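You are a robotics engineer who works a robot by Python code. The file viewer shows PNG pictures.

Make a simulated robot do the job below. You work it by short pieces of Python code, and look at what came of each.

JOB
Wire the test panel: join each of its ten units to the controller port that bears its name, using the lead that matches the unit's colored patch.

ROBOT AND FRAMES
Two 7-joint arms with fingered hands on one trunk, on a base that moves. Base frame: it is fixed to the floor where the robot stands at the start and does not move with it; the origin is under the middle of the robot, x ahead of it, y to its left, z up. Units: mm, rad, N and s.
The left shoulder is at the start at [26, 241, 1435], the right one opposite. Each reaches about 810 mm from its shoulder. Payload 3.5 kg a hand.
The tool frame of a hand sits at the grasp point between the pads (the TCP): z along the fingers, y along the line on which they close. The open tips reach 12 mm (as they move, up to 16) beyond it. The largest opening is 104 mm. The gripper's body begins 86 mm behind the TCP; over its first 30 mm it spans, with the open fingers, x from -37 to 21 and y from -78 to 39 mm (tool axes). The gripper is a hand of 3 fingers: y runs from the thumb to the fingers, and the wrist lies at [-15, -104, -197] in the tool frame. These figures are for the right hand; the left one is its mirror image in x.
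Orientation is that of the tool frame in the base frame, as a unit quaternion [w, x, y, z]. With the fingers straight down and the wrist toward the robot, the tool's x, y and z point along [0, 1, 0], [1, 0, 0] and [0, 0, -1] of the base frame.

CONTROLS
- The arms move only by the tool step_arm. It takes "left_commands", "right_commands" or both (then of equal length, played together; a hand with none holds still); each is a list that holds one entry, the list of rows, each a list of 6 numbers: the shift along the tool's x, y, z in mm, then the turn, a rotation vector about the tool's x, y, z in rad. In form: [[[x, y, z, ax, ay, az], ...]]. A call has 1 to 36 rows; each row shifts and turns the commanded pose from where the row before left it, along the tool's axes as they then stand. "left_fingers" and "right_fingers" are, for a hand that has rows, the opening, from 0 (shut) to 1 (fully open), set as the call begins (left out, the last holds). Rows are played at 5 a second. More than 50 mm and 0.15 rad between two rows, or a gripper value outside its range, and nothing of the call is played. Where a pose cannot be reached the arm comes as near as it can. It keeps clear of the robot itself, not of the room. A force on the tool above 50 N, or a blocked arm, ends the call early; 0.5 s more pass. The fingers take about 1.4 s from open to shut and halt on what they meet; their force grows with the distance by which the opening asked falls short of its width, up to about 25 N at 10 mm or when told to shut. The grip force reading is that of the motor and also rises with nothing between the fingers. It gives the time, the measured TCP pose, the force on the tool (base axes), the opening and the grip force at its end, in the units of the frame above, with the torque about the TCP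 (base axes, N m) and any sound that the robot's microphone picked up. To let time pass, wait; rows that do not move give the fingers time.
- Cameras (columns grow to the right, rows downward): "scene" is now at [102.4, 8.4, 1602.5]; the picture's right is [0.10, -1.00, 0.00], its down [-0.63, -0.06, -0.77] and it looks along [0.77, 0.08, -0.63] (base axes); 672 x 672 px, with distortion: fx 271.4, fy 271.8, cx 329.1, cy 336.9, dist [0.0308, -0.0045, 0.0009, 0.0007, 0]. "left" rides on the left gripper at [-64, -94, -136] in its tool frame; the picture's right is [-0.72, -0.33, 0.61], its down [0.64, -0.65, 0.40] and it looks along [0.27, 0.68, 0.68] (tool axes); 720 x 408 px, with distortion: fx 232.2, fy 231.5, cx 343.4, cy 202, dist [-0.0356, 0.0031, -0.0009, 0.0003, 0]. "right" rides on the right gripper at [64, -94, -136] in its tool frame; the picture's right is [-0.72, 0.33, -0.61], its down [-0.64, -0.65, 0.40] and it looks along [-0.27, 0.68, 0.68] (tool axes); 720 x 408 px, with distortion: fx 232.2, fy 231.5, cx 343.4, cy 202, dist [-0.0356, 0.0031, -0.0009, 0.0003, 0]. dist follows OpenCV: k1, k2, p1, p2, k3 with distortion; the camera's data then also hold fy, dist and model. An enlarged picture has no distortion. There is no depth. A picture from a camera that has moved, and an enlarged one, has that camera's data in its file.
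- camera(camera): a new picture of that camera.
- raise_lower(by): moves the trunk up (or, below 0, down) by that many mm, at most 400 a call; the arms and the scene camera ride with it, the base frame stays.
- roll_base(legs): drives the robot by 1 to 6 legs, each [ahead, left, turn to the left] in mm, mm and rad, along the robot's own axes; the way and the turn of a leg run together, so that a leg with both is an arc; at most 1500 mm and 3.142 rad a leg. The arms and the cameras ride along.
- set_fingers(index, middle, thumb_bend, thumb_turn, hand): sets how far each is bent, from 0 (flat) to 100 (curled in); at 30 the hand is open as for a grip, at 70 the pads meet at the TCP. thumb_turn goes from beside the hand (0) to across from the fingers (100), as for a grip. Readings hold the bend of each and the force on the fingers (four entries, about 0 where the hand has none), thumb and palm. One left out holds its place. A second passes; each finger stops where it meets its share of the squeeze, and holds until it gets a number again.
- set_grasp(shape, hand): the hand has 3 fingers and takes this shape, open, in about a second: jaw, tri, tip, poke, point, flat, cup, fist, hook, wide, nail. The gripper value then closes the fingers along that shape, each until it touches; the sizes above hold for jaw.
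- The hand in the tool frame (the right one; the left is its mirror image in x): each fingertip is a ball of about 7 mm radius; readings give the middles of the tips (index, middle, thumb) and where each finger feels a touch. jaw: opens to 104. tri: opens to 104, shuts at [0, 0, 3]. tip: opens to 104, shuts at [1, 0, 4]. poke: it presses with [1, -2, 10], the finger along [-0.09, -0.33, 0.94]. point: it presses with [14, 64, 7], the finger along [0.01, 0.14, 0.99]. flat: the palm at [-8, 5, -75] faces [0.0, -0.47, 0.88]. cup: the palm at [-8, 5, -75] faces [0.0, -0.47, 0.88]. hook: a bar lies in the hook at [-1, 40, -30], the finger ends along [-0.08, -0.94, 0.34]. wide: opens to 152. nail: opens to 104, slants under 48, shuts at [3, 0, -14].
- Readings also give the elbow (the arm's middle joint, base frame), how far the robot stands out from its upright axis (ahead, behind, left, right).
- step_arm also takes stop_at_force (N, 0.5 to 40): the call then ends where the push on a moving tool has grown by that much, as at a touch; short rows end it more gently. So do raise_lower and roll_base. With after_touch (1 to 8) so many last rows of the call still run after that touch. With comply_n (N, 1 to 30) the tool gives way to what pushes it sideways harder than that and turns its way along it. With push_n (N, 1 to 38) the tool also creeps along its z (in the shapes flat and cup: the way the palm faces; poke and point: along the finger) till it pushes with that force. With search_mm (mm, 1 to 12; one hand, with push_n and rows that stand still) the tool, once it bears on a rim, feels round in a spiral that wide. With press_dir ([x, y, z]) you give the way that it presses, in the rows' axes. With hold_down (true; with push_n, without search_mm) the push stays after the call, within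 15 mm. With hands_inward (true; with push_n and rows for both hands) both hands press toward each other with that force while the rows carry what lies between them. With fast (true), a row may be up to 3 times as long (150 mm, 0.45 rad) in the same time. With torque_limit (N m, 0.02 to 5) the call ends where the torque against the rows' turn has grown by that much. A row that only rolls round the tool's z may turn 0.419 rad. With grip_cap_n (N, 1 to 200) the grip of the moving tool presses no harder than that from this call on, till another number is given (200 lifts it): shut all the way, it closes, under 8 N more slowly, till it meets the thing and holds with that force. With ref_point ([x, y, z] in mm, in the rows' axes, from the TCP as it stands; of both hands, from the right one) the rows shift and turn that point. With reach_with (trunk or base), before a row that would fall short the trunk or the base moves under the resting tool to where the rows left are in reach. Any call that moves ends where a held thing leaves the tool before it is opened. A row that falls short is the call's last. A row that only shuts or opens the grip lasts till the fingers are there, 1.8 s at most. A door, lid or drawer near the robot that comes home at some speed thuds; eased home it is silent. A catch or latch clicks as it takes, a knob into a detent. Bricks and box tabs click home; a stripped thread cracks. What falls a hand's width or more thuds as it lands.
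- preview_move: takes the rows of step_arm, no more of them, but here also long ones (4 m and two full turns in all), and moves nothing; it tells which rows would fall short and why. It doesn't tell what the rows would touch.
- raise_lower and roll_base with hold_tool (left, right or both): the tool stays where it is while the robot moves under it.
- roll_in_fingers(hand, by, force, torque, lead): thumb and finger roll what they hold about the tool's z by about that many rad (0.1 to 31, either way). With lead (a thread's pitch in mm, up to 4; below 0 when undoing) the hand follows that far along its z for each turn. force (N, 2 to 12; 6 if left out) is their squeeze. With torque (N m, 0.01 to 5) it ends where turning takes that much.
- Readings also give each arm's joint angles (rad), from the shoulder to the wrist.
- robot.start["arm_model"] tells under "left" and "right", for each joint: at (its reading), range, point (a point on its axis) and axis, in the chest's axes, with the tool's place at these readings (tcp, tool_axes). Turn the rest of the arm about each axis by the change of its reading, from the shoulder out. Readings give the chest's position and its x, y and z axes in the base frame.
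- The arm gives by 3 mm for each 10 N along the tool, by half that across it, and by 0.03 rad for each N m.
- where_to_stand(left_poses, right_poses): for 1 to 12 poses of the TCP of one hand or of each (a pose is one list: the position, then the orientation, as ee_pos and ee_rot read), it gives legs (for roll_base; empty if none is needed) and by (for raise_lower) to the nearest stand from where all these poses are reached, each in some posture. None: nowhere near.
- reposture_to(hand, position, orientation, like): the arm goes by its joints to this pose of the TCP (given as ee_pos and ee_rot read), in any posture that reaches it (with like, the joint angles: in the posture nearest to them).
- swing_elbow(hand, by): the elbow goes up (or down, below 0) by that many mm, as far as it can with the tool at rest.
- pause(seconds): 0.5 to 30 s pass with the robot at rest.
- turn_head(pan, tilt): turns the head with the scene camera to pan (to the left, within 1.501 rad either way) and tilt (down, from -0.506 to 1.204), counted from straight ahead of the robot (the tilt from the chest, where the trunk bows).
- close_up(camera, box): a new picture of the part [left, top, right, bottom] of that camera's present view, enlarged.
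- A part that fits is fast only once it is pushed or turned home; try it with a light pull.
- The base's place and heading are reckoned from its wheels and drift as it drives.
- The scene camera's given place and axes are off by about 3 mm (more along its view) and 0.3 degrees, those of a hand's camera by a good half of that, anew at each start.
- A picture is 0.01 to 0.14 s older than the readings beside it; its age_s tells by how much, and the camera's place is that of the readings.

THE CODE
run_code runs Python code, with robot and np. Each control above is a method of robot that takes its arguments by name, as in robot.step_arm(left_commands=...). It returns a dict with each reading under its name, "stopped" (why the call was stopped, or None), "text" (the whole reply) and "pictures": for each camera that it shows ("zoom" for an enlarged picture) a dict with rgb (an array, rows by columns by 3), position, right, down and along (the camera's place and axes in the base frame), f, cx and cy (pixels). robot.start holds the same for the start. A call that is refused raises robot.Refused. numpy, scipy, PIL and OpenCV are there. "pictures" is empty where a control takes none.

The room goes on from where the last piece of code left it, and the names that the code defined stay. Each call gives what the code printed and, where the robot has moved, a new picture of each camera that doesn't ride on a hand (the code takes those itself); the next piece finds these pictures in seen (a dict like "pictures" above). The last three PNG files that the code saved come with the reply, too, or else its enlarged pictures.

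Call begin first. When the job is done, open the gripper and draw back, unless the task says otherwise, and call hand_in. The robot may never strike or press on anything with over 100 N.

Request:
begin()

```text
The code runs in /workdir/runs/start0.
time_s: 0.0
left_ee_pos: [409.1, 253.8, 1172.9]
left_ee_rot: [-0.001, 0.706, 0.708, 0.0]
left_wrist_force: [0.2, 0.4, 0.7]
left_torque: [0.02, -0.02, 0.02]
left_opening: 103.7
left_grip_force: 0.2
left_shape: jaw
left_bend: [30.0, 30.0, 30.0, 97.0]
left_finger forces: [0.1, 0.0, 0.0, 0.0, 0.0, 0.0]
left_fingertips: [[-6.6, 57.3, 3.3], [11.0, 59.1, 3.7], [0.2, -58.9, 2.5]]
left_joint angles: [0.279, 0.442, -0.126, 2.309, 0.367, -1.827, 0.394]
left_elbow: [123.4, 365.6, 1177.5]
right_ee_pos: [401.3, -84.6, 1185.1]
right_ee_rot: [0.0, 0.707, 0.707, 0.0]
right_wrist_force: [-0.2, -1.4, 0.8]
right_torque: [-0.01, -0.01, -0.02]
right_opening: 103.5
right_grip_force: 0.0
right_shape: jaw
right_bend: [30.0, 30.0, 30.0, 97.0]
right_finger forces: [0.0, 0.0, 0.0, 0.0, 0.1, 0.0]
right_fingertips: [[5.8, 58.3, 3.2], [-11.2, 59.0, 4.2], [-0.5, -59.7, 1.6]]
right_joint angles: [0.403, -0.031, -0.534, 2.22, -0.173, -2.005, 0.44]
right_elbow: [162.7, -216.1, 1168.9]
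trunk travel left (down, up): [-529.0, 225.0]
robot x, y, heading: [-4.1, 1.6, 0.0]
stands out: [485.0, 240.0, 433.0, 301.0]
chest position: [5.2, 0.2, 1435.1]
chest axes: [[0.9999, 0.0, -0.0158], [0.0, 1.0, 0.0], [0.0158, 0.0, 0.9999]]
head pan, tilt: [0.098, 0.686]
at 0 s; pictures: scene
```

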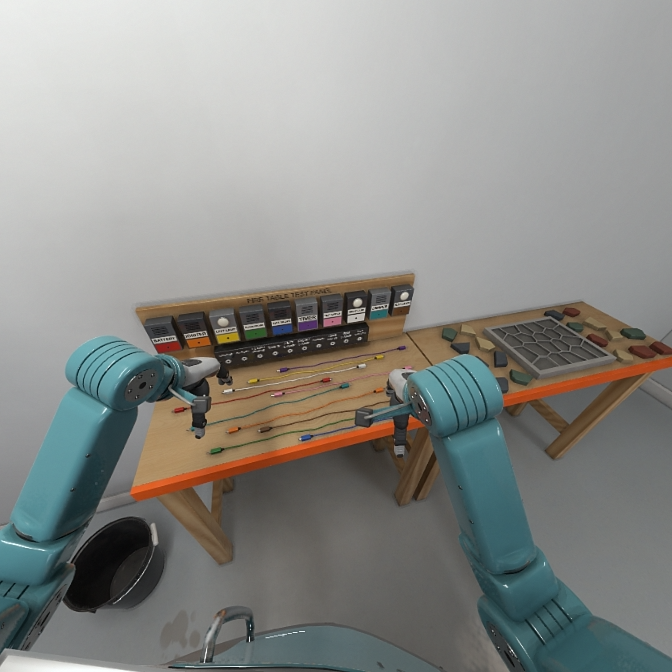

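```python
import numpy as np, cv2
from PIL import Image
print(robot.start.keys())
print(robot.start['arm_model'])
r=robot.close_up(camera='scene', box=[130,260,290,420])
Image.fromarray(r['pictures']['zoom']['rgb']).save('a.png')
z=r['pictures']['zoom']; print({k:v for k,v in z.items() if k!='rgb'}, z['rgb'].shape)
r=robot.close_up(camera='scene', box=[270,250,430,410])
Image.fromarray(r['pictures']['zoom']['rgb']).save('b.png')
r=robot.close_up(camera='scene', box=[160,280,420,500])
Image.fromarray(r['pictures']['zoom']['rgb']).save('c.png')
print(r['text'])
```

```text
dict_keys(['stopped', 'text', 'time_s', 'left_ee_pos', 'left_ee_rot', 'left_wrist_force', 'left_torque', 'left_opening', 'left_grip_force', 'left_shape', 'left_bend', 'left_finger forces', 'left_fingertips', 'left_joint angles', 'left_elbow', 'right_ee_pos', 'right_ee_rot', 'right_wrist_force', 'right_torque', 'right_opening', 'right_grip_force', 'right_shape', 'right_bend', 'right_finger forces', 'right_fingertips', 'right_joint angles', 'right_elbow', 'trunk travel left (down, up)', 'robot x, y, heading', 'stands out', 'chest position', 'chest axes', 'head pan, tilt', 'pictures', 'arm_model'])
{'left': {'at': [0.27925, 0.44139, -0.12549, 2.30942, 0.36669, -1.82806, 0.3941], 'range': [[-1.15192, 2.96706], [-0.40143, 2.56563], [-2.56563, 2.56563], [0.03491, 2.51327], [-2.86234, 2.86234], [-2.00713, 2.00713], [-3.00197, 3.00197]], 'point': [[20.0, 173.5, 0.0], [20.0, 240.5, 0.0], [42.5, 279.2, -78.6], [123.0, 366.1, -255.7], [195.9, 339.9, -203.1], [299.7, 269.7, -61.3], [333.4, 269.7, -104.7]], 'axis': [[0.0, -1.0, 0.0], [0.9613, 0.0, 0.2756], [-0.2492, -0.4273, 0.8691], [-0.0034, -0.897, -0.442], [-0.5483, 0.3713, -0.7493], [-0.303, -0.9234, -0.2358], [-0.6143, 0.0, 0.7891]], 'slides': [False, False, False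, False, False, False, False], 'tcp': [407.2, 254.6, -256.9], 'tool_axes': [[0.0, 1.0, 0.0], [0.9999, 0.0, 0.0157], [0.0157, 0.0, -0.9999]]}, 'right': {'at': [0.40352, -0.03089, -0.53355, 2.22058, -0.17244, -2.00626, 0.43982], 'range': [[-1.15192, 2.96706], [-0.40143, 2.56563], [-2.56563, 2.56563], [0.03491, 2.51327], [-2.86234, 2.86234], [-2.00713, 2.00713], [-3.00197, 3.00197]], 'point': [[20.0, -173.5, 0.0], [20.0, -240.5, 0.0], [55.5, -237.7, -83.2], [160.9, -216.6, -267.1], [218.1, -172.7, -207.5], [291.6, -99.6, -49.1], [325.4, -99.6, -92.5]], 'axis': [[0.0, -1.0, 0.0], [-0.9197, 0.0, -0.3926], [0.3924, 0.0309, -0.9193], [0.4781, -0.8606, 0.1752], [0.3882, 0.3861, 0.8368], [0.3359, -0.9048, 0.2616], [0.6144, 0.0, -0.789]], 'slides': [False, False, False, False, False, False, False], 'tcp': [399.2, -84.5, -244.6], 'tool_axes': [[0.0, 1.0, 0.0], [0.9999, -0.0001, 0.0158], [0.0158, 0.0, -0.9999]]}}
{'position': array([ 102.4,    8.4, 1602.5]), 'right': array([ 0.0981, -0.9952,  0.    ]), 'down': array([-0.6303, -0.0621, -0.7739]), 'along': array([ 0.7701,  0.0759, -0.6334]), 'f': 1144.9, 'cx': 832.4, 'cy': 323.2, 'age_s': 0.027} (672, 672, 3)
2.61 times; it has an f, cx and cy of its own
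at 0 s; pictures: a.png, b.png, c.png
```

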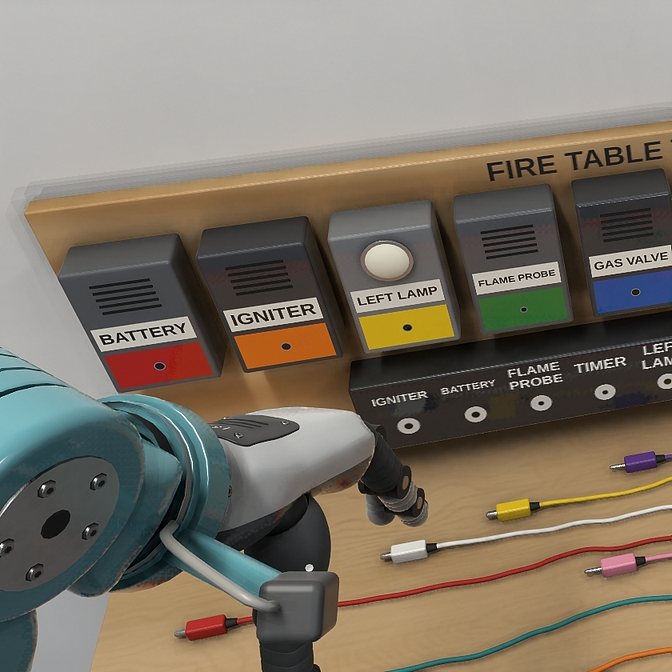

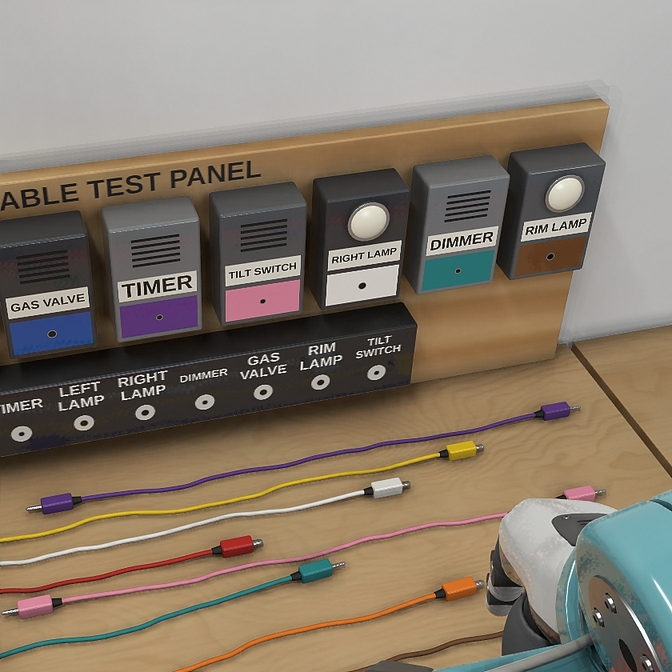

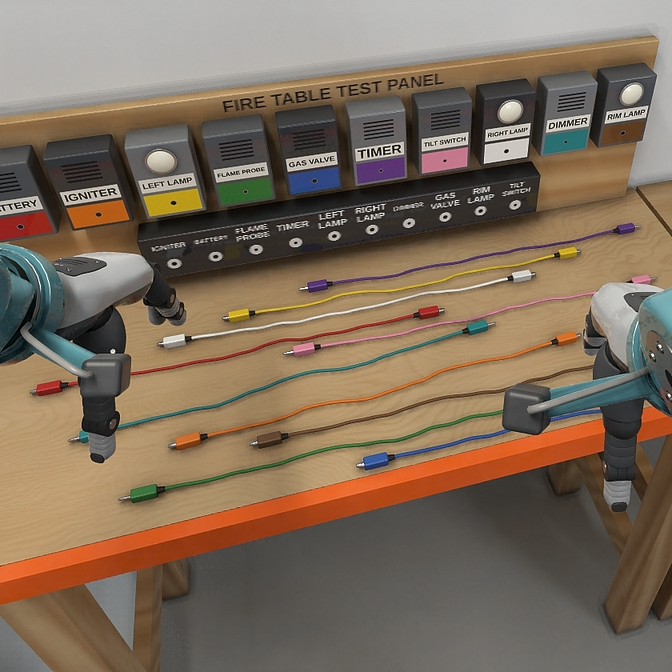

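```python
L=robot.camera(camera='left'); R=robot.camera(camera='right'); S=robot.camera(camera='scene')
for n,r,c in (('a',L,'left'),('b',R,'right')):
    p=r['pictures'][c]; print({k:v for k,v in p.items() if k!='rgb'})
    Image.fromarray(p['rgb']).save(n+'.png')
print({k:v for k,v in S['pictures']['scene'].items() if k!='rgb'})
import os; print(os.listdir('.'))
print(L['text'])
```

```text
{'position': array([ 314.3,  191.8, 1307.3]), 'right': array([-0.3264, -0.7187, -0.6139]), 'down': array([-0.6526,  0.6412, -0.4038]), 'along': array([ 0.6838,  0.2688, -0.6783]), 'f': 232.2, 'cx': 343.4, 'cy': 202.0, 'fy': 231.5, 'dist': array([-0.0356,  0.0031, -0.0009,  0.0003,  0.    ]), 'model': 'radial', 'age_s': 0.039}
{'position': array([ 307.6,  -20.5, 1319.5]), 'right': array([ 0.3259, -0.7188,  0.6141]), 'down': array([-0.6533, -0.6408, -0.4032]), 'along': array([ 0.6833, -0.2699, -0.6784]), 'f': 232.2, 'cx': 343.4, 'cy': 202.0, 'fy': 231.5, 'dist': array([-0.0356,  0.0031, -0.0009,  0.0003,  0.    ]), 'model': 'radial', 'age_s': 0.017}
{'position': array([ 102.4,    8.4, 1602.5]), 'right': array([ 0.0981, -0.9952,  0.    ]), 'down': array([-0.6303, -0.0621, -0.7739]), 'along': array([ 0.7701,  0.0759, -0.6334]), 'f': 271.4, 'cx': 329.1, 'cy': 336.9, 'fy': 271.8, 'dist': array([ 0.0308, -0.0045,  0.0009,  0.0007,  0.    ]), 'model': 'radial', 'age_s': 0.027}
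['now.json', '.link', '.new', 'a.png', '.mark', 'c.png', '.shown', 'printed.txt', 'pics', 'b.png']
taken
at 0 s; pictures: a.png, b.png
```

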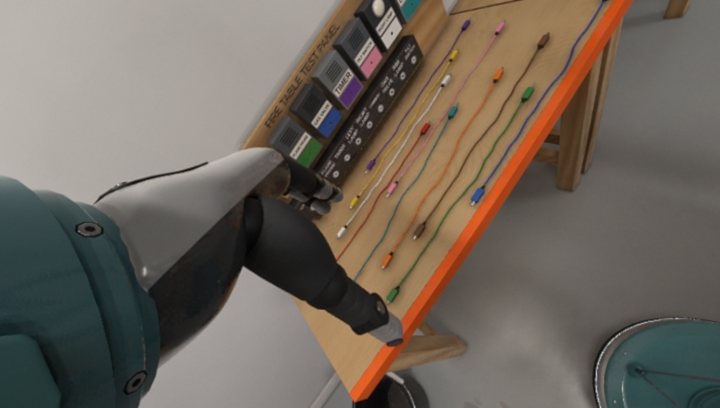

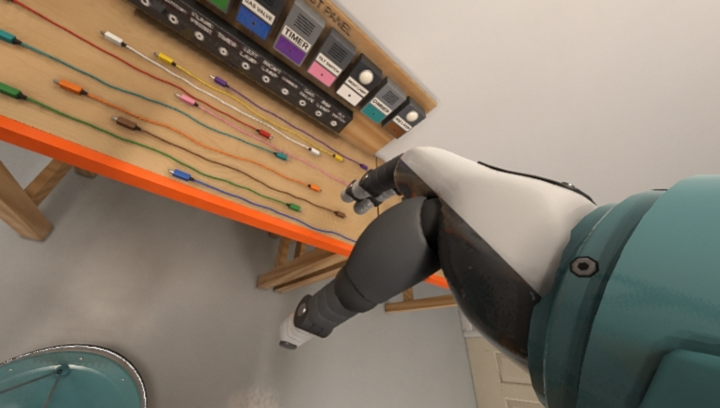

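```python
lib = r'''
import numpy as np, cv2, time
from PIL import Image, ImageDraw
from scipy.spatial.transform import Rotation as Rot
np.set_printoptions(precision=3, suppress=True, linewidth=160)
def camR(p): return np.array([p['right'],p['down'],p['along']]).T
def K(p): return np.array([[p['f'],0,p['cx']],[0,p.get('fy',p['f']),p['cy']],[0,0,1.]])
def D(p): return np.array(p.get('dist',np.zeros(5)),float)
def ray(p,uv):
    n=cv2.undistortPoints(np.array([[uv]],float),K(p),D(p))[0,0]
    d=camR(p)@np.array([n[0],n[1],1.]); return np.array(p['position'],float), d/np.linalg.norm(d)
def proj(p,X):
    X=np.atleast_2d(np.array(X,float)); c=(X-p['position'])@camR(p)
    uv,_=cv2.projectPoints(c,np.zeros(3),np.zeros(3),K(p),D(p)); return uv[:,0] if len(X)>1 else uv[0,0]
def onplane(p,uv,n,d):
    o,v=ray(p,uv); n=np.array(n,float); return o+v*(d-n@o)/(n@v)
def onz(p,uv,z): return onplane(p,uv,[0,0,1],z)
def tri(*obs):
    A=np.zeros((3,3)); b=np.zeros(3); rs=[ray(p,uv) for p,uv in obs]
    for o,v in rs:
        M=np.eye(3)-np.outer(v,v); A+=M; b+=M@o
    X=np.linalg.solve(A,b)
    return X,[round(float(np.linalg.norm(np.cross(X-o,v))),1) for o,v in rs]
def q2R(q): return Rot.from_quat([q[1],q[2],q[3],q[0]]).as_matrix()
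def R2q(R):
    q=Rot.from_matrix(R).as_quat(); return [float(q[3]),float(q[0]),float(q[1]),float(q[2])]
def save(p,name,scale=1):
    im=Image.fromarray(p['rgb'] if isinstance(p,dict) else p)
    if scale!=1: im=im.resize((int(im.width*scale),int(im.height*scale)),Image.LANCZOS)
    im.save(name)
'''
open('lib.py','w').write(lib); exec(lib)
def zoom(cam,box):
    return robot.close_up(camera=cam,box=[float(b) for b in box])['pictures']['zoom']
pl=L['pictures']['left']; pr=R['pictures']['right']; ps=S['pictures']['scene']
pts={'blueL':[(305,438),(478,196),(182,175)],'greenL':[(216,451),(393,294),(8,90)],'purpleR':[(401,348),(465,25),(362,165)],'brownL':[(264,429),(420,230),(126,122)],'timer':[(307.8,325.5),(349,93),(290,50)]}
for k,(a,b,c) in pts.items(): print(k,tri((ps,a),(pl,b),(pr,c)))
```

```text
blueL (array([536.979, 119.219, 853.68 ]), [5.8, 2.7, 3.1])
greenL (array([477.353, 370.901, 846.623]), [5.0, 5.0, 1.0])
purpleR (array([ 952.904, -199.246,  871.751]), [2.7, 2.6, 0.3])
brownL (array([549.173, 246.601, 861.902]), [5.8, 3.7, 2.1])
timer (array([ 876.681,  160.263, 1017.231]), [3.9, 3.6, 3.0])
at 0 s; pictures: none, as the robot has not moved
```

```python
for uv in [(133,490),(250,459),(380,425),(560,377),(150,405),(408,332),(213,368),(368,343)]:
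    print(uv,onz(ps,uv,850))
z1=zoom('scene',[195,410,275,470]); save(z1,'a.png')
z2=zoom('left',[320,150,500,320]); save(z2,'b.png')
z3=zoom('right',[130,0,330,130]); save(z3,'c.png')
```

```text
(133, 490) [353.61  538.238 850.   ]
(250, 459) [457.306 266.966 850.   ]
(380, 425) [ 601.166 -102.175  850.   ]
(560, 377) [ 871.458 -761.27   850.   ]
(150, 405) [605.004 655.522 850.   ]
(408, 332) [1086.296 -248.405  850.   ]
(213, 368) [787.494 522.084 850.   ]
(368, 343) [992.841 -70.226 850.   ]
at 0 s; pictures: a.png, b.png, c.png
```

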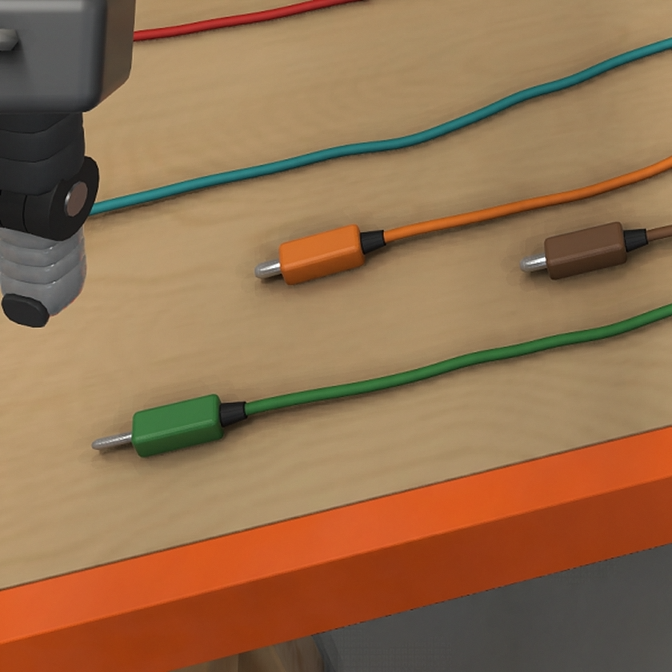

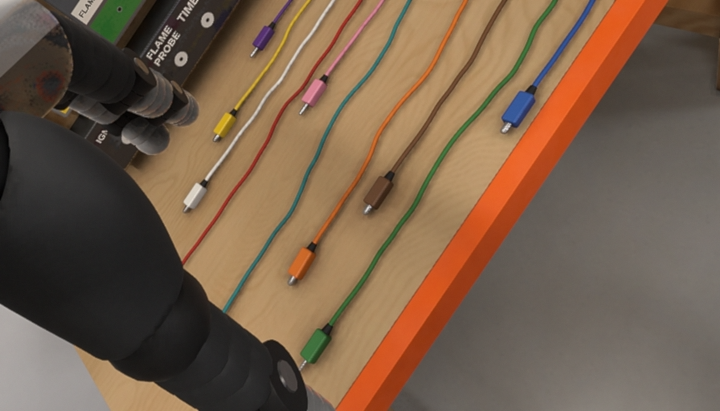

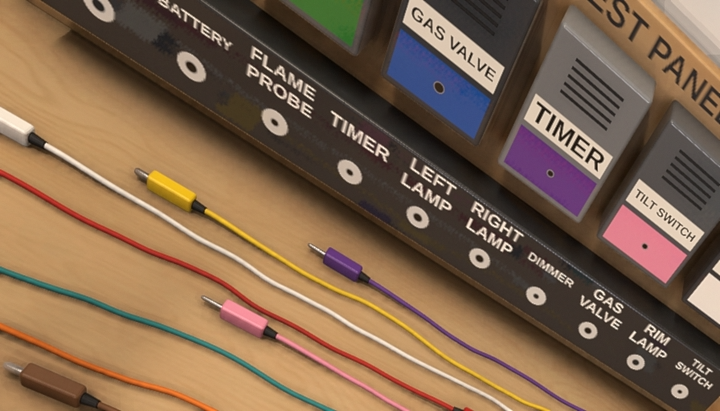

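```python
r=robot.roll_base(legs=[[0,0,0.379],[140,-130,0]])
print(r['text'])
```

```text
time_s: 3.3
left_ee_pos: [461.2, 314.4, 1171.4]
left_ee_rot: [0.0, 0.562, 0.827, 0.001]
left_wrist_force: [0.5, -0.8, 0.5]
left_torque: [-0.01, -0.02, -0.04]
left_opening: 103.7
left_grip_force: 0.1
left_shape: jaw
left_bend: [30.0, 30.0, 30.0, 97.0]
left_finger forces: [0.0, 0.0, 0.0, 0.0, 0.1, 0.0]
left_fingertips: [[-6.6, 57.3, 3.3], [11.0, 59.1, 3.7], [0.2, -58.9, 2.5]]
left_joint angles: [0.279, 0.442, -0.126, 2.309, 0.367, -1.827, 0.394]
left_elbow: [155.4, 312.8, 1179.1]
right_ee_pos: [580.5, -5.1, 1184.6]
right_ee_rot: [0.0, 0.562, 0.827, -0.001]
right_wrist_force: [0.3, 0.7, -0.6]
right_torque: [-0.01, -0.02, 0.03]
right_opening: 103.5
right_grip_force: 0.0
right_shape: jaw
right_bend: [30.0, 30.0, 30.0, 97.0]
right_finger forces: [0.0, 0.1, 0.0, 0.1, 0.0, 0.1]
right_fingertips: [[5.8, 58.3, 3.2], [-11.2, 59.0, 4.2], [-0.5, -59.7, 1.6]]
right_joint angles: [0.403, -0.031, -0.534, 2.22, -0.173, -2.005, 0.44]
right_elbow: [406.9, -216.2, 1165.3]
trunk travel left (down, up): [-529.0, 225.0]
robot x, y, heading: [178.5, -73.5, 0.376]
stands out: [484.0, 240.0, 433.0, 300.0]
chest position: [182.1, -70.1, 1435.8]
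chest axes: [[0.9296, 0.3683, -0.0154], [-0.3683, 0.9297, -0.0003], [0.0142, 0.006, 0.9999]]
head pan, tilt: [0.098, 0.686]
at 3 s; pictures: scene
```

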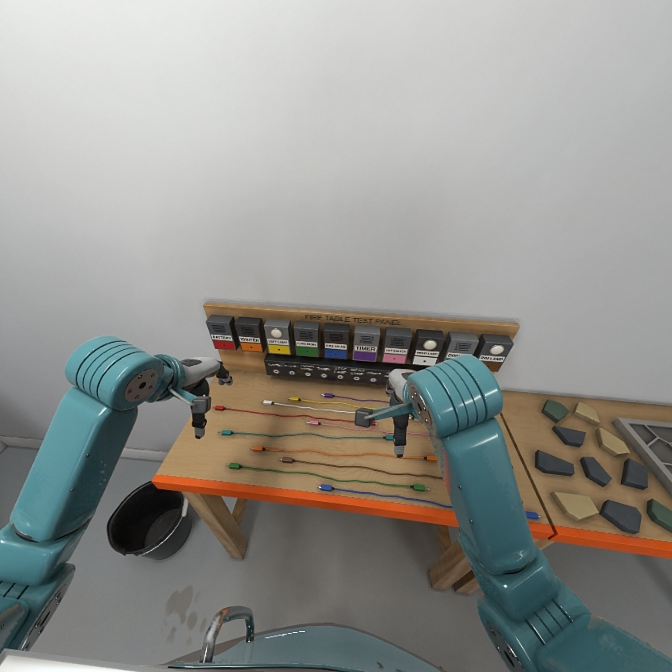

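```python
lib2 = r'''
ST={}
def upd(r):
    for k,v in r.items():
        if k not in ('pictures','text'): ST[k]=v
    ST['text']=r.get('text'); return r
PSI=0.379
def Rz(a): return Rot.from_rotvec([0,0,a]).as_matrix()
def Ry(a): return Rot.from_rotvec([0,a,0]).as_matrix()
def Rx(a): return Rot.from_rotvec([a,0,0]).as_matrix()
def W2B(p): return Rz(PSI)@np.array(p,float)
def B2W(p): return Rz(PSI).T@np.array(p,float)
def pose(h): return np.array(ST[h+'_ee_pos'],float), q2R(ST[h+'_ee_rot'])
def poseW(h):
    p,R=pose(h); return B2W(p), Rz(PSI).T@R
def camW(p):
    p=dict(p)
    for k in ('position','right','down','along'): p[k]=B2W(p[k])
    return p
def cam(c):
    return camW(robot.camera(camera=c)['pictures'][c])
def zoom(c,box):
    return camW(robot.close_up(camera=c,box=[float(b) for b in box])['pictures']['zoom'])
RDOWN=np.array([[0,1,0],[1,0,0],[0,0,-1.]]).T
def nrows(p0,R0,p1,R1,step,astep):
    return max(1,int(np.ceil(np.linalg.norm(p1-p0)/step)),int(np.ceil(np.linalg.norm(Rot.from_matrix(R0.T@R1).as_rotvec())/astep)))
def rows_between(p0,R0,p1,R1,n):
    rv=Rot.from_matrix(R0.T@R1).as_rotvec()/n; rows=[]; R=R0.copy()
    for i in range(n):
        rows.append([float(x) for x in list(R.T@(p1-p0)/n)+list(rv)]); R=R@Rot.from_rotvec(rv).as_matrix()
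    return rows
def plan(targets,step=30,astep=0.11):
    # targets: {hand:[(p,R),...]} in W frame, same number of waypoints
    cur={h:poseW(h) for h in targets}; out={h:[] for h in targets}
    for i in range(len(next(iter(targets.values())))):
        t={h:(np.array(targets[h][i][0],float) if targets[h][i][0] is not None else cur[h][0], targets[h][i][1] if targets[h][i][1] is not None else cur[h][1]) for h in targets}
        n=max(nrows(*cur[h],*t[h],step,astep) for h in targets)
        for h in targets: out[h]+=rows_between(*cur[h],*t[h],n); cur[h]=t[h]
    return out
def play(rows,**kw):
    n=len(next(iter(rows.values()))); r=None
    for i in range(0,n,36):
        r=upd(robot.step_arm(**{h+'_commands':[rows[h][i:i+36]] for h in rows},**kw))
        if r['stopped']: print('STOPPED',r['stopped']); break
    return r
def preview(targets,step=30,astep=0.11):
    rows=plan(targets,step*3,astep*3)
    return robot.preview_move(**{h+'_commands':[rows[h]] for h in rows})['text']
def err(h,p,R):
    p0,R0=poseW(h); return np.array(p)-p0, Rot.from_matrix(R@R0.T).as_rotvec()
def move(h,p=None,R=None,step=30,astep=0.11,**kw):
    return play(plan({h:[(p,R)]},step,astep),**kw)
def show(h):
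    p,R=poseW(h); print(h,'p',p.round(1),'x',R[:,0].round(3),'z',R[:,2].round(3),'F',B2W(ST[h+'_wrist_force']).round(1),'open',ST[h+'_opening'],'grip',ST[h+'_grip_force'],'q',ST[h+'_joint angles'])
def baseW():
    x,y,a=ST['robot x, y, heading']; p=B2W([x,y,0]); return np.array([p[0],p[1],a-PSI])
'''
open('lib2.py','w').write(lib2); exec(lib2)
upd(r); show('left'); show('right'); print(baseW())
t={'left':[([545,250,1190],RDOWN)],'right':[([545,-510,1190],RDOWN)]}
print(preview(t))
r=play(plan(t)); show('left'); show('right')
r=upd(robot.turn_head(pan=0,tilt=0.85))
```

```text
left p [ 544.8  121.4 1171.4] x [0.002 1.    0.001] z [ 0.002  0.001 -1.   ] F [ 0.2 -0.9  0.5] open 103.7 grip 0.1 q [0.279, 0.442, -0.126, 2.309, 0.367, -1.827, 0.394]
right p [ 537.4 -219.5 1184.6] x [ 0.002  1.    -0.001] z [-0.002 -0.001 -1.   ] F [ 0.5  0.5 -0.6] open 103.5 grip 0.0 q [0.403, -0.031, -0.534, 2.22, -0.173, -2.005, 0.44]
[ 138.638 -134.328   -0.003]
every row is in reach
left fingertips at the last pose, as now bent (base frame): [[471.0, 450.0, 1187.0], [466.0, 466.0, 1186.0], [360.0, 412.0, 1188.0]]
right fingertips at the last pose, as now bent (base frame): [[746.0, -244.0, 1187.0], [754.0, -259.0, 1185.0], [640.0, -293.0, 1187.0]]
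left p [ 546.4  250.2 1191.3] x [0.002 1.    0.001] z [ 0.002  0.001 -1.   ] F [ 0.2 -0.5 -0.7] open 103.7 grip 0.0 q [0.188, 0.63, 0.267, 2.166, 0.686, -1.726, 0.155]
right p [ 544.  -506.6 1189.2] x [-0.001  1.     0.002] z [-0.001  0.002 -1.   ] F [-1.  -0.3 -0.3] open 103.5 grip 0.0 q [0.223, 0.52, 0.286, 2.185, 0.604, -1.798, 0.089]
at 7 s; pictures: scene
```

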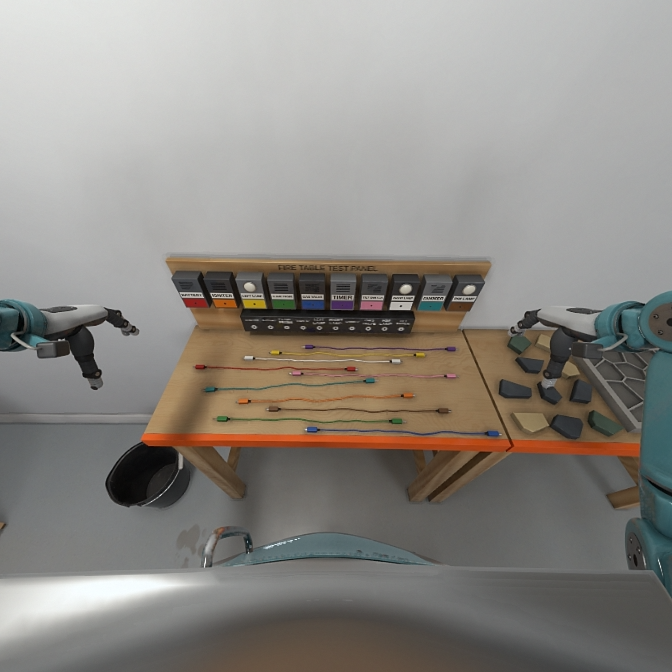

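```python
A=[zoom('scene',b) for b in ([160,245,290,375],[265,245,395,375],[370,245,500,375])]
A2=[zoom('scene',b) for b in ([180,320,350,490],[340,320,510,490])]
for i,n in enumerate('abc'): save(A[i],n+'.png')
print(A[0]['position'])
```

```text
[ 232.71  -133.257 1588.9  ]
at 7 s; pictures: a.png, b.png, c.png
```

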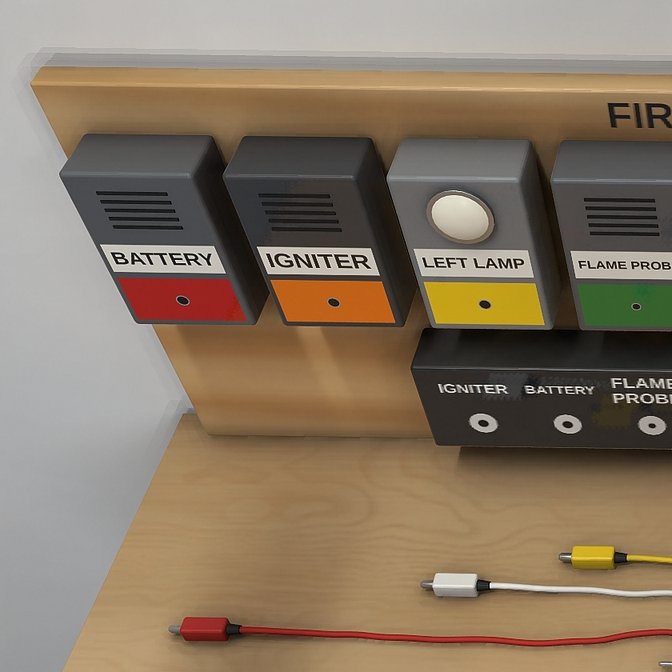

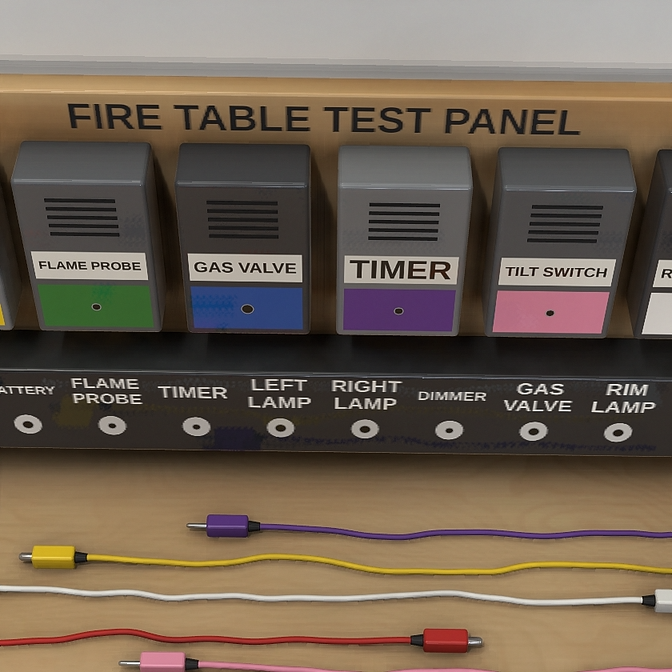

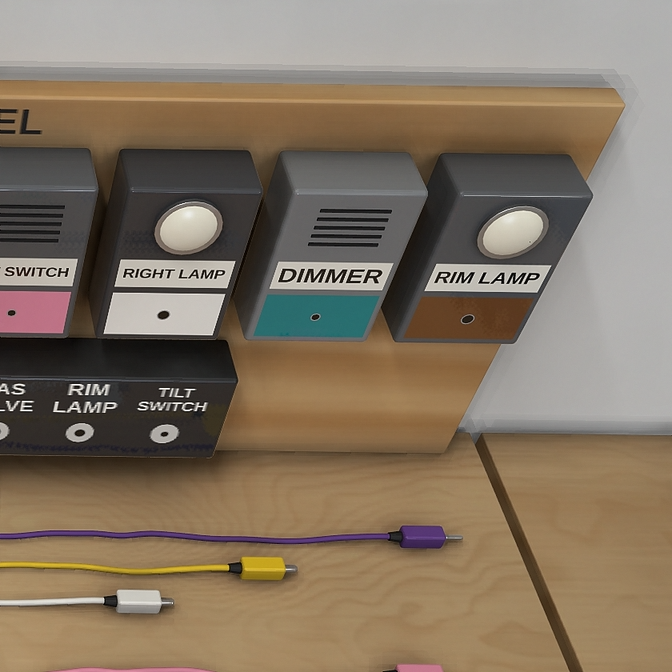

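```python
r=upd(robot.raise_lower(by=-200)); print(r['text'])
r=upd(robot.turn_head(pan=0,tilt=0.6))
s=cam('scene')
U1={'BATTERY':(0,182,300),'IGNITER':(0,333.5,302.5),'LEFT LAMP':(0,485,304.5),'FLAME PROBE':(1,96.5,307),'GAS VALVE':(1,247.5,309),'TIMER':(1,399,311),'TILT SWITCH':(1,550,313),'RIGHT LAMP':(2,163.5,315),'DIMMER':(2,315.5,317),'RIM LAMP':(2,467.5,319)}
P1={'IGNITER':(0,483.5,423),'BATTERY':(0,568,424.5),'FLAME PROBE':(1,112,425.5),'TIMER':(1,196.5,427),'LEFT LAMP':(1,281,428),'RIGHT LAMP':(1,365,429.5),'DIMMER':(1,449.5,430.5),'GAS VALVE':(1,534,431.5),'RIM LAMP':(2,80,433),'TILT SWITCH':(2,164,434)}
B=[]
for y in (150,-130,-410):
    c=proj(s,[875,y,970]); print(c); B.append(zoom('scene',[c[0]-80,c[1]-80,c[0]+80,c[1]+80]))
for i,n in enumerate('abc'): save(B[i],n+'.png')
```

```text
time_s: 10.0
left_ee_pos: [415.2, 435.0, 991.3]
left_ee_rot: [0.0, 0.562, 0.827, 0.002]
left_wrist_force: [-1.1, -1.0, 0.3]
left_torque: [0.02, -0.01, 0.0]
left_opening: 103.7
left_grip_force: 0.1
left_shape: jaw
left_bend: [30.0, 30.0, 30.0, 97.0]
left_finger forces: [0.0, 0.1, 0.0, 0.0, 0.1, 0.0]
left_fingertips: [[-6.6, 57.3, 3.3], [11.0, 59.1, 3.7], [0.2, -58.9, 2.5]]
left_joint angles: [0.094, 0.794, 0.312, 2.276, 0.812, -1.618, 0.302]
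left_elbow: [82.8, 386.8, 1029.1]
right_ee_pos: [694.5, -270.5, 988.0]
right_ee_rot: [0.001, 0.562, 0.827, -0.001]
right_wrist_force: [0.1, -0.3, 0.0]
right_torque: [0.01, 0.0, -0.02]
right_opening: 103.5
right_grip_force: 0.1
right_shape: jaw
right_bend: [30.0, 30.0, 30.0, 97.0]
right_finger forces: [0.0, 0.1, 0.0, 0.0, 0.0, 0.0]
right_fingertips: [[5.8, 58.3, 3.2], [-11.2, 59.0, 4.2], [-0.5, -59.7, 1.6]]
right_joint angles: [0.134, 0.723, 0.298, 2.292, 0.761, -1.679, 0.276]
right_elbow: [427.2, -453.9, 1012.7]
trunk travel left (down, up): [-329.0, 425.0]
robot x, y, heading: [178.7, -73.6, 0.376]
stands out: [485.0, 240.0, 536.0, 519.0]
chest position: [211.3, -58.5, 1235.1]
chest axes: [[0.9246, 0.3663, -0.1045], [-0.3683, 0.9297, 0.0], [0.0971, 0.0385, 0.9945]]
head pan, tilt: [0.0, 0.848]
[223.7  347.24]
[327.475 347.059]
[431.258 347.037]
at 11 s; pictures: scene, a.png, b.png, c.png
```

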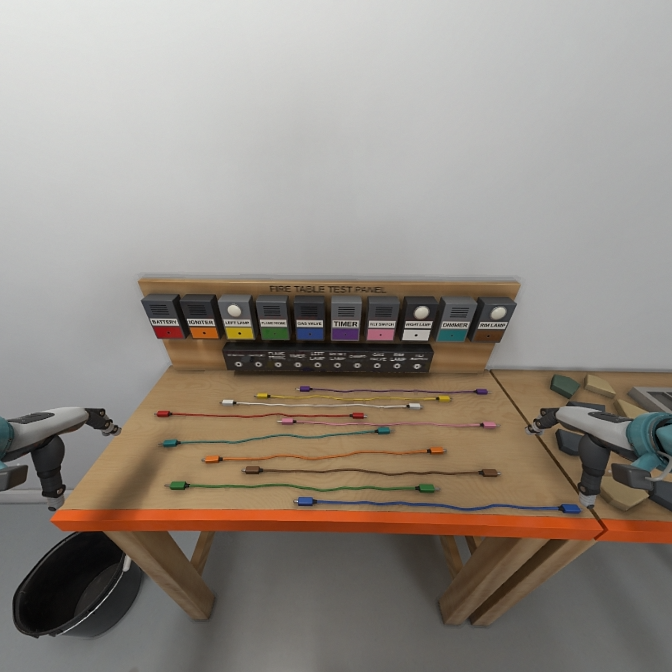

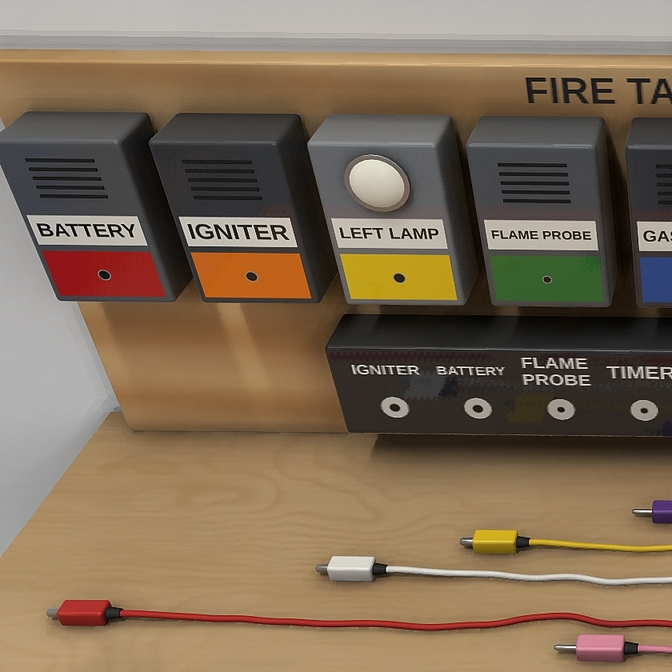

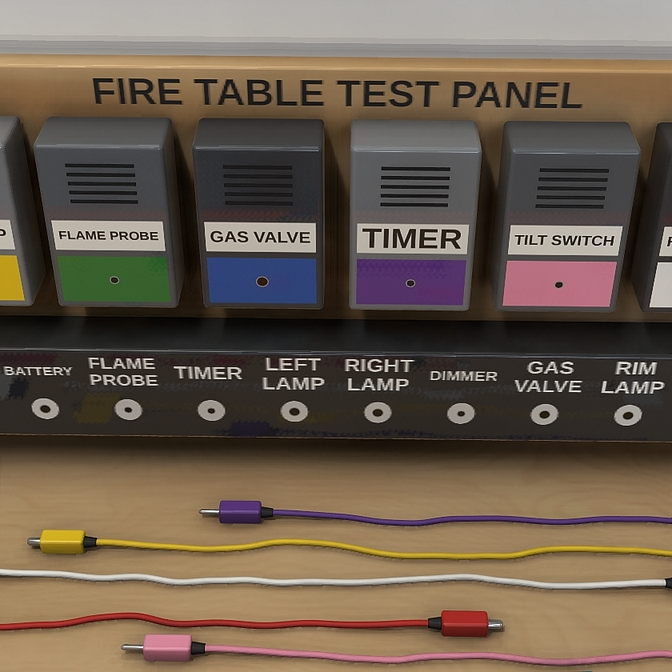

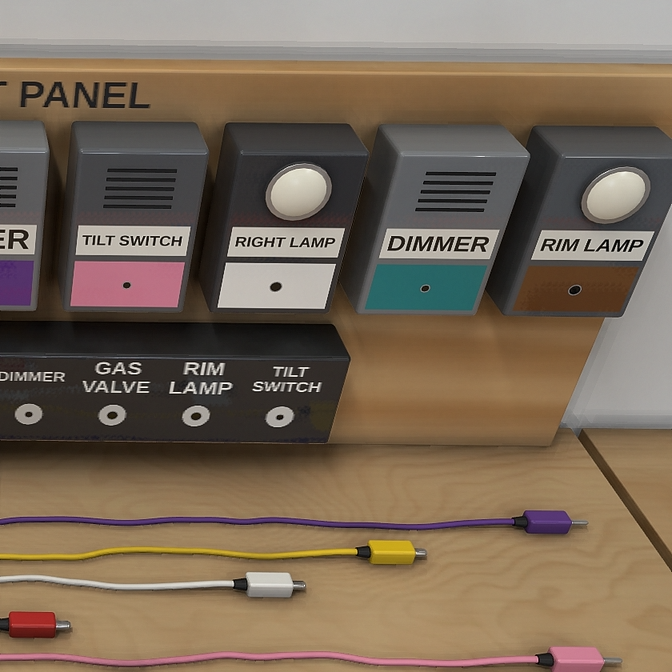

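```python
U2={'BATTERY':(0,104.5,275),'IGNITER':(0,251.5,276.5),'LEFT LAMP':(0,399.5,278),'FLAME PROBE':(1,114.5,280),'GAS VALVE':(1,262.5,281.5),'TIMER':(1,410.5,283.5),'TILT SWITCH':(1,559,285),'RIGHT LAMP':(2,276,286.5),'DIMMER':(2,425.5,288.5),'RIM LAMP':(2,574.5,290)}
P2={'IGNITER':(0,395,407.5),'BATTERY':(0,478,408.5),'FLAME PROBE':(1,128.5,409.5),'TIMER':(1,211.5,410.5),'LEFT LAMP':(1,294.5,411.5),'RIGHT LAMP':(1,377.5,412.5),'DIMMER':(1,460.5,413.5),'GAS VALVE':(1,544,414.5),'RIM LAMP':(2,196,416),'TILT SWITCH':(2,280,417)}
UN={};PO={}
for D1,D2,O in ((U1,U2,UN),(P1,P2,PO)):
    for k in D1:
        X,e=tri((A[D1[k][0]],D1[k][1:]),(B[D2[k][0]],D2[k][1:])); O[k]=X; print(k,X.round(1),e)
print('purple',tri((A[1],(188,526)),(B[1],(201,513))),tri((A[2],(462,538)),(B[2],(587,523))))
print('red',tri((A[0],(170,629)),(B[0],(48,613))),tri((A[1],(482,642)),(B[1],(504,625))))
print('board corners',tri((A[0],(31,82)),(B[0],(-30,62))),tri((A[2],(444,453)),(B[2],(551,445))), tri((A[0],(208,434)),(B[0],(131,430))))
print('unit top',tri((A[1],(405,184)),(B[1],(415,152))), 'ctrl top corner',tri((A[2],(237,379)),(B[2],(350,357))))
lib3=r'''
from scipy.optimize import least_squares
AM=robot.start['arm_model']
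def fk(h,q,joints=False):
    m=AM[h]; R=np.eye(3); t=np.zeros(3); P=[]
    for i in range(7):
        a=np.array(m['axis'][i]); a=a/np.linalg.norm(a); p=np.array(m['point'][i])
        P.append(R@p+t)
        Ri=Rot.from_rotvec(a*(q[i]-m['at'][i])).as_matrix()
        t=R@(p-Ri@p)+t; R=R@Ri
    o=(R@np.array(m['tcp'])+t, R@np.array(m['tool_axes']).T)
    return o+(P,) if joints else o
def chestW():
    return B2W(ST['chest position']), Rz(PSI).T@np.array(ST['chest axes']).T
def ik(h,p,R,q0=None,chest=None,wq=0.5):
    c,C=chest or chestW(); pc=C.T@(np.array(p)-c); Rc=C.T@R
    rg=np.array(AM[h]['range']); mid=rg.mean(1); hw=(rg[:,1]-rg[:,0])/2
    q0=np.clip(np.array(ST[h+'_joint angles'] if q0 is None else q0),rg[:,0]+1e-3,rg[:,1]-1e-3)
    def f(q):
        a,B=fk(h,q); return np.r_[a-pc,200*Rot.from_matrix(B@Rc.T).as_rotvec(),wq*((q-mid)/hw)**3]
    s=least_squares(f,q0,bounds=(rg[:,0],rg[:,1]),xtol=1e-4,ftol=1e-4)
    return s.x,float(np.linalg.norm(s.fun[:6])),float(np.min(np.minimum(s.x-rg[:,0],rg[:,1]-s.x)))
def sgn(h): return 1 if h=='left' else -1
def Rplug(h,yaw,tilt,roll=0):
    # yaw: heading of the pin in W (0 = toward panel); tilt: fingers lean toward the pin; roll about the pin
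    s=sgn(h); R0=np.array([[s,0,0],[0,-s,0],[0,0,-1.]]).T
    return Rz(yaw)@Rx(roll)@Ry(-tilt)@R0
'''
open('lib3.py','w').write(lib3); exec(lib3)
for h in ('left','right'):
    c,C=chestW(); a,Bm=fk(h,ST[h+'_joint angles']); print(c+C@a,poseW(h)[0])
print(Rplug('right',-np.pi/2,0),Rplug('left',np.pi/2,0), Rplug('right',0,0.7))
```

```text
BATTERY [ 889.3  291.2 1007.7] [0.3, 0.3]
IGNITER [ 885.1  196.1 1009.3] [0.3, 0.3]
LEFT LAMP [ 882.9  102.5 1009.5] [0.5, 0.5]
FLAME PROBE [ 879.1    9.  1010.8] [0.5, 0.5]
GAS VALVE [ 875.9  -83.7 1011.8] [0.6, 0.6]
TIMER [ 874.2 -176.1 1011.5] [0.5, 0.5]
TILT SWITCH [ 870.7 -267.8 1012.6] [0.6, 0.6]
RIGHT LAMP [ 866.1 -358.6 1014.8] [0.4, 0.4]
DIMMER [ 865.  -450.2 1014.1] [0.4, 0.4]
RIM LAMP [ 863.7 -541.5 1013.6] [0.2, 0.2]
IGNITER [884.9 126.1 901.8] [0.5, 0.5]
BATTERY [881.8  68.6 903.5] [0.5, 0.5]
FLAME PROBE [880.2  11.9 904.1] [0.7, 0.7]
TIMER [876.3 -45.  906.5] [0.7, 0.7]
LEFT LAMP [ 874.7 -101.3  907. ] [0.5, 0.5]
RIGHT LAMP [ 871.2 -157.2  909.1] [0.5, 0.5]
DIMMER [ 870.3 -213.   908.9] [0.3, 0.3]
GAS VALVE [ 869.5 -268.9  908.7] [0.3, 0.3]
RIM LAMP [ 865.6 -324.   911.3] [0.4, 0.4]
TILT SWITCH [ 863.4 -378.9  912.4] [0.6, 0.6]
purple (array([841.518, -37.037, 844.91 ]), [0.8, 0.8]) (array([ 819.259, -579.455,  858.376]), [0.1, 0.1])
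red (array([757.702, 316.955, 843.798]), [0.1, 0.1]) (array([ 733.805, -229.177,  861.065]), [1.1, 1.1])
board corners (array([ 924.794,  342.447, 1137.716]), [2.3, 2.3]) (array([ 895.948, -591.351,  857.858]), [0.2, 0.2]) (array([933.674, 348.541, 839.111]), [0.2, 0.2])
unit top (array([ 889.096, -176.836, 1095.174]), [0.3, 0.3]) ctrl top corner (array([ 866.701, -416.142,  959.856]), [0.5, 0.5])
[546.252 249.955 989.498] [546.868 250.436 991.5  ]
[ 545.397 -507.479  988.219] [ 545.336 -508.021  987.8  ]
[[-0.  1.  0.]
 [ 1.  0.  0.]
 [ 0.  0. -1.]] [[ 0.  1.  0.]
 [ 1. -0.  0.]
 [ 0.  0. -1.]] [[-0.765  0.     0.644]
 [ 0.     1.     0.   ]
 [-0.644  0.    -0.765]]
at 11 s; pictures: none, as the robot has not moved
```

```python
def chest_at(bx,by,z):
    dz=1435-z; a=0.016+0.089*dz/200; return np.array([bx+5+31*dz/200,by,z]),Ry(a)
rng=np.random.default_rng(0)
def best(h,p,R,ch,seeds):
    o=[ik(h,p,R,q0=q,chest=ch) for q in seeds]; o.sort(key=lambda t:(round(t[1]/2),-t[2])); return o[0]
seeds=[[0.3,0.6,0.3,2.0,0.7,-1.6,0.2],[0.6,1.0,-0.5,1.5,0.,-1.0,1.0],[0.6,1.0,-0.5,1.5,0.,-1.0,-1.0]]
t0=time.time()
for z in (1335,1235):
  for bx in (140,220):
    ch=chest_at(bx,0,z); print('z',z,'bx',bx)
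    for nm,x,zz,yaw in (('pick far',825,852,-np.pi/2),('pick near',560,852,-np.pi/2),('port',845,907,0),('unit',845,1011,0)):
        s=''
        for y in (200,50,-100,-250,-400):
            q,e,m=best('right',[x,y,zz],Rplug('right',yaw,0.7),ch,seeds); s+=' | y%d e%.0f m%.2f'%(y,e,m)
        print('  ',nm,s)
print(time.time()-t0)
```

```text
z 1335 bx 140
   pick far  | y200 e193 m0.00 | y50 e122 m0.00 | y-100 e72 m0.15 | y-250 e43 m0.17 | y-400 e40 m0.16
   pick near  | y200 e107 m0.00 | y50 e17 m0.00 | y-100 e0 m0.34 | y-250 e0 m0.59 | y-400 e0 m0.81
   port  | y200 e107 m0.00 | y50 e50 m0.17 | y-100 e24 m0.16 | y-250 e30 m0.16 | y-400 e62 m0.17
   unit  | y200 e73 m0.00 | y50 e16 m0.16 | y-100 e0 m0.52 | y-250 e1 m0.17 | y-400 e34 m0.17
z 1335 bx 220
   pick far  | y200 e157 m0.00 | y50 e80 m0.00 | y-100 e25 m0.08 | y-250 e0 m0.48 | y-400 e0 m0.69
   pick near  | y200 e98 m0.00 | y50 e3 m0.00 | y-100 e0 m0.33 | y-250 e0 m0.60 | y-400 e0 m0.59
   port  | y200 e51 m0.00 | y50 e0 m0.35 | y-100 e0 m0.72 | y-250 e0 m0.82 | y-400 e13 m0.16
   unit  | y200 e17 m0.00 | y50 e0 m0.53 | y-100 e0 m0.87 | y-250 e0 m1.03 | y-400 e0 m0.70
z 1235 bx 140
   pick far  | y200 e160 m0.00 | y50 e83 m0.00 | y-100 e29 m0.09 | y-250 e0 m0.40 | y-400 e0 m0.57
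   pick near  | y200 e94 m0.00 | y50 e0 m0.04 | y-100 e0 m0.25 | y-250 e0 m0.48 | y-400 e0 m0.43
   port  | y200 e62 m0.00 | y50 e5 m0.16 | y-100 e0 m0.63 | y-250 e0 m0.58 | y-400 e25 m0.16
   unit  | y200 e43 m0.00 | y50 e0 m0.36 | y-100 e0 m0.73 | y-250 e0 m0.85 | y-400 e11 m0.17
z 1235 bx 220
   pick far  | y200 e129 m0.00 | y50 e46 m0.00 | y-100 e0 m0.29 | y-250 e0 m0.58 | y-400 e0 m0.81
   pick near  | y200 e92 m0.00 | y50 e1 m0.00 | y-100 e0 m0.24 | y-250 e0 m0.27 | y-400 e0 m0.20
   port  | y200 e8 m0.00 | y50 e0 m0.56 | y-100 e0 m0.90 | y-250 e0 m1.07 | y-400 e0 m0.83
   unit  | y200 e0 m0.08 | y50 e0 m0.62 | y-100 e0 m0.97 | y-250 e0 m1.02 | y-400 e0 m0.99
39.74263668060303
at 11 s; pictures: none, as the robot has not moved
```

```python
r=move('left',[480,330,1080],Rz(-0.9)@RDOWN); show('left')
a=cam('left'); b=cam('right'); save(a,'a.png',1.4); save(b,'b.png',1.4)
print(a['position'],a['along'])
```

```text
left p [ 478.5  330.3 1079.2] x [ 0.784  0.621 -0.003] z [ 0.001 -0.006 -1.   ] F [-0.7 -0.5 -0.2] open 103.7 grip 0.2 q [-0.038, 1.115, 0.752, 1.864, 1.742, -1.772, -0.707]
[ 369.32   364.093 1215.4  ] [ 0.635 -0.372 -0.677]
at 14 s; pictures: scene, a.png, b.png
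```

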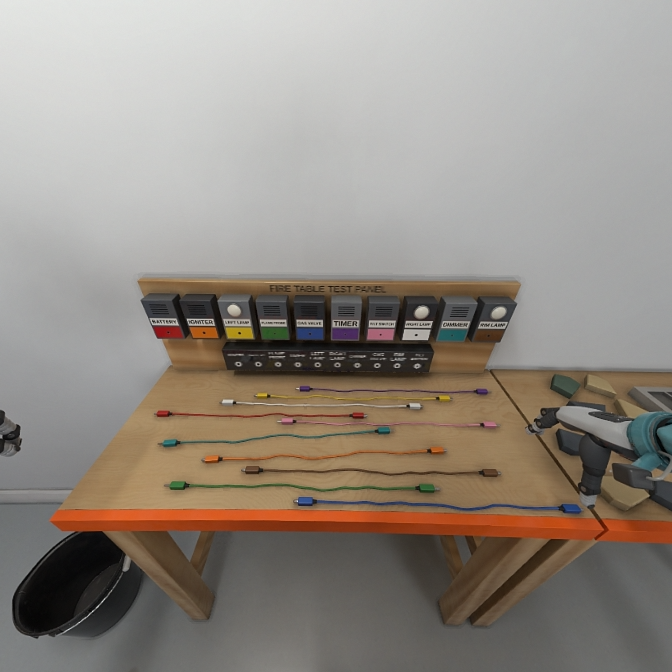

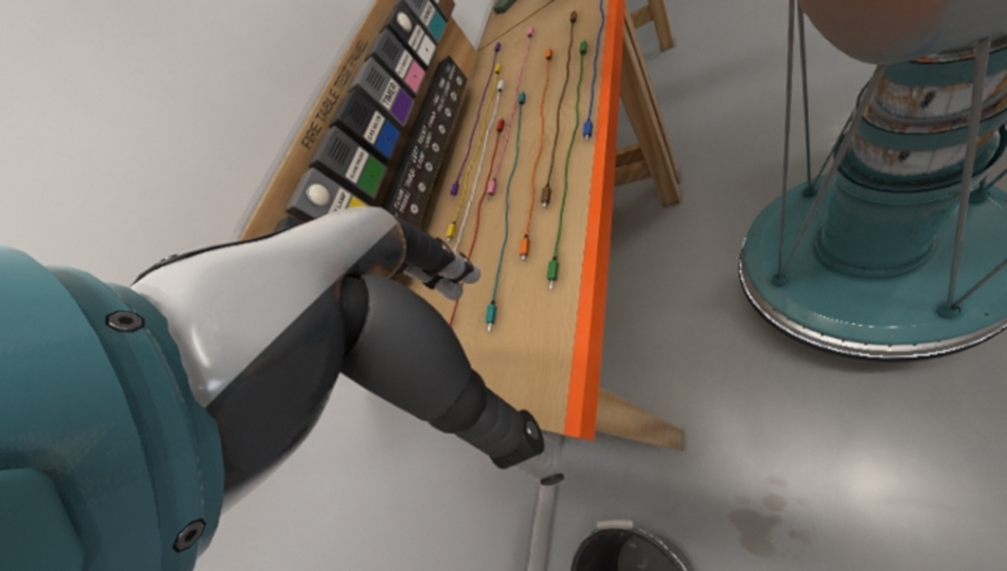

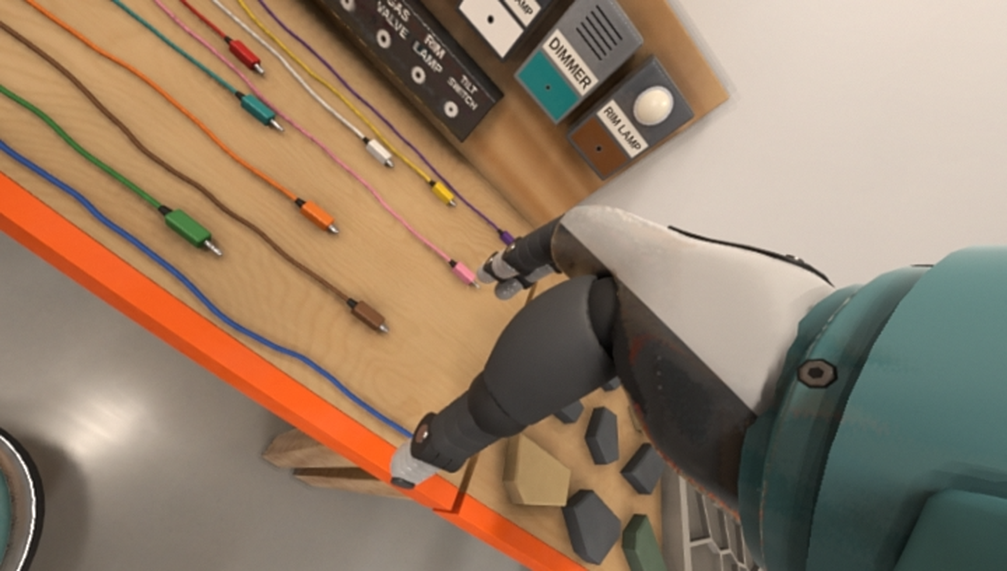

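```python
s=cam('scene'); print([onz(s,uv,0) for uv in [(200,622),(452,622),(485,622)]])
TILT=0.75
t={'left':[([600,150,1080],Rplug('left',0,TILT))],'right':[([600,-420,1080],Rplug('right',0,TILT))]}
print(preview(t))
r=play(plan(t)); show('left'); show('right')
r=upd(robot.roll_base(legs=[[75,0,-0.015]])); print(r['stopped'],baseW())
r=upd(robot.set_grasp(shape='nail',hand='left')); r=upd(robot.set_grasp(shape='tip',hand='right'))
r=upd(robot.step_arm(left_commands=[[[0]*6]*5],right_commands=[[[0]*6]*5],left_fingers=0.15,right_fingers=0.15))
for h in ('left','right'): print(ST[h+'_fingertips'],ST[h+'_opening'],ST[h+'_bend'])
a=cam('left'); b=cam('right'); save(a,'a.png',1.4); save(b,'b.png',1.4)
```

```text
[array([536.55 , 329.392,   0.   ]), array([ 535.54 , -573.111,    0.   ]), array([ 537.019, -690.734,    0.   ])]
every row is in reach
left fingertips at the last pose, as now bent (base frame): [[523.0, 307.0, 1072.0], [536.0, 311.0, 1083.0], [483.0, 417.0, 1077.0]]
right fingertips at the last pose, as now bent (base frame): [[689.0, -116.0, 1076.0], [701.0, -110.0, 1087.0], [736.0, -223.0, 1080.0]]
left p [ 602.7  149.9 1079. ] x [ 0.735 -0.002  0.678] z [ 0.678  0.007 -0.735] F [-0.1  0.8  0.9] open 103.7 grip 0.0 q [0.389, 1.018, 0.04, 2.183, 1.485, -1.227, -1.201]
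right p [ 598.8 -421.8 1082.3] x [-0.732 -0.004 -0.681] z [ 0.681  0.004 -0.732] F [-0.3  0.   0.3] open 103.5 grip 0.0 q [0.384, 0.96, 0.099, 2.175, 1.491, -1.3, -1.237]
None [ 211.954 -136.186   -0.016]
[[-2.9, 14.6, -14.3], [8.6, -2.6, -47.6], [-2.0, -15.8, -14.7]] 16.1 [73.0, 93.0, 50.0, 100.0]
[[0.1, 13.4, 4.2], [-9.6, -2.7, -46.8], [0.0, -16.0, 2.8]] 12.9 [64.0, 93.0, 66.0, 100.0]
at 23 s; pictures: scene, a.png, b.png
```

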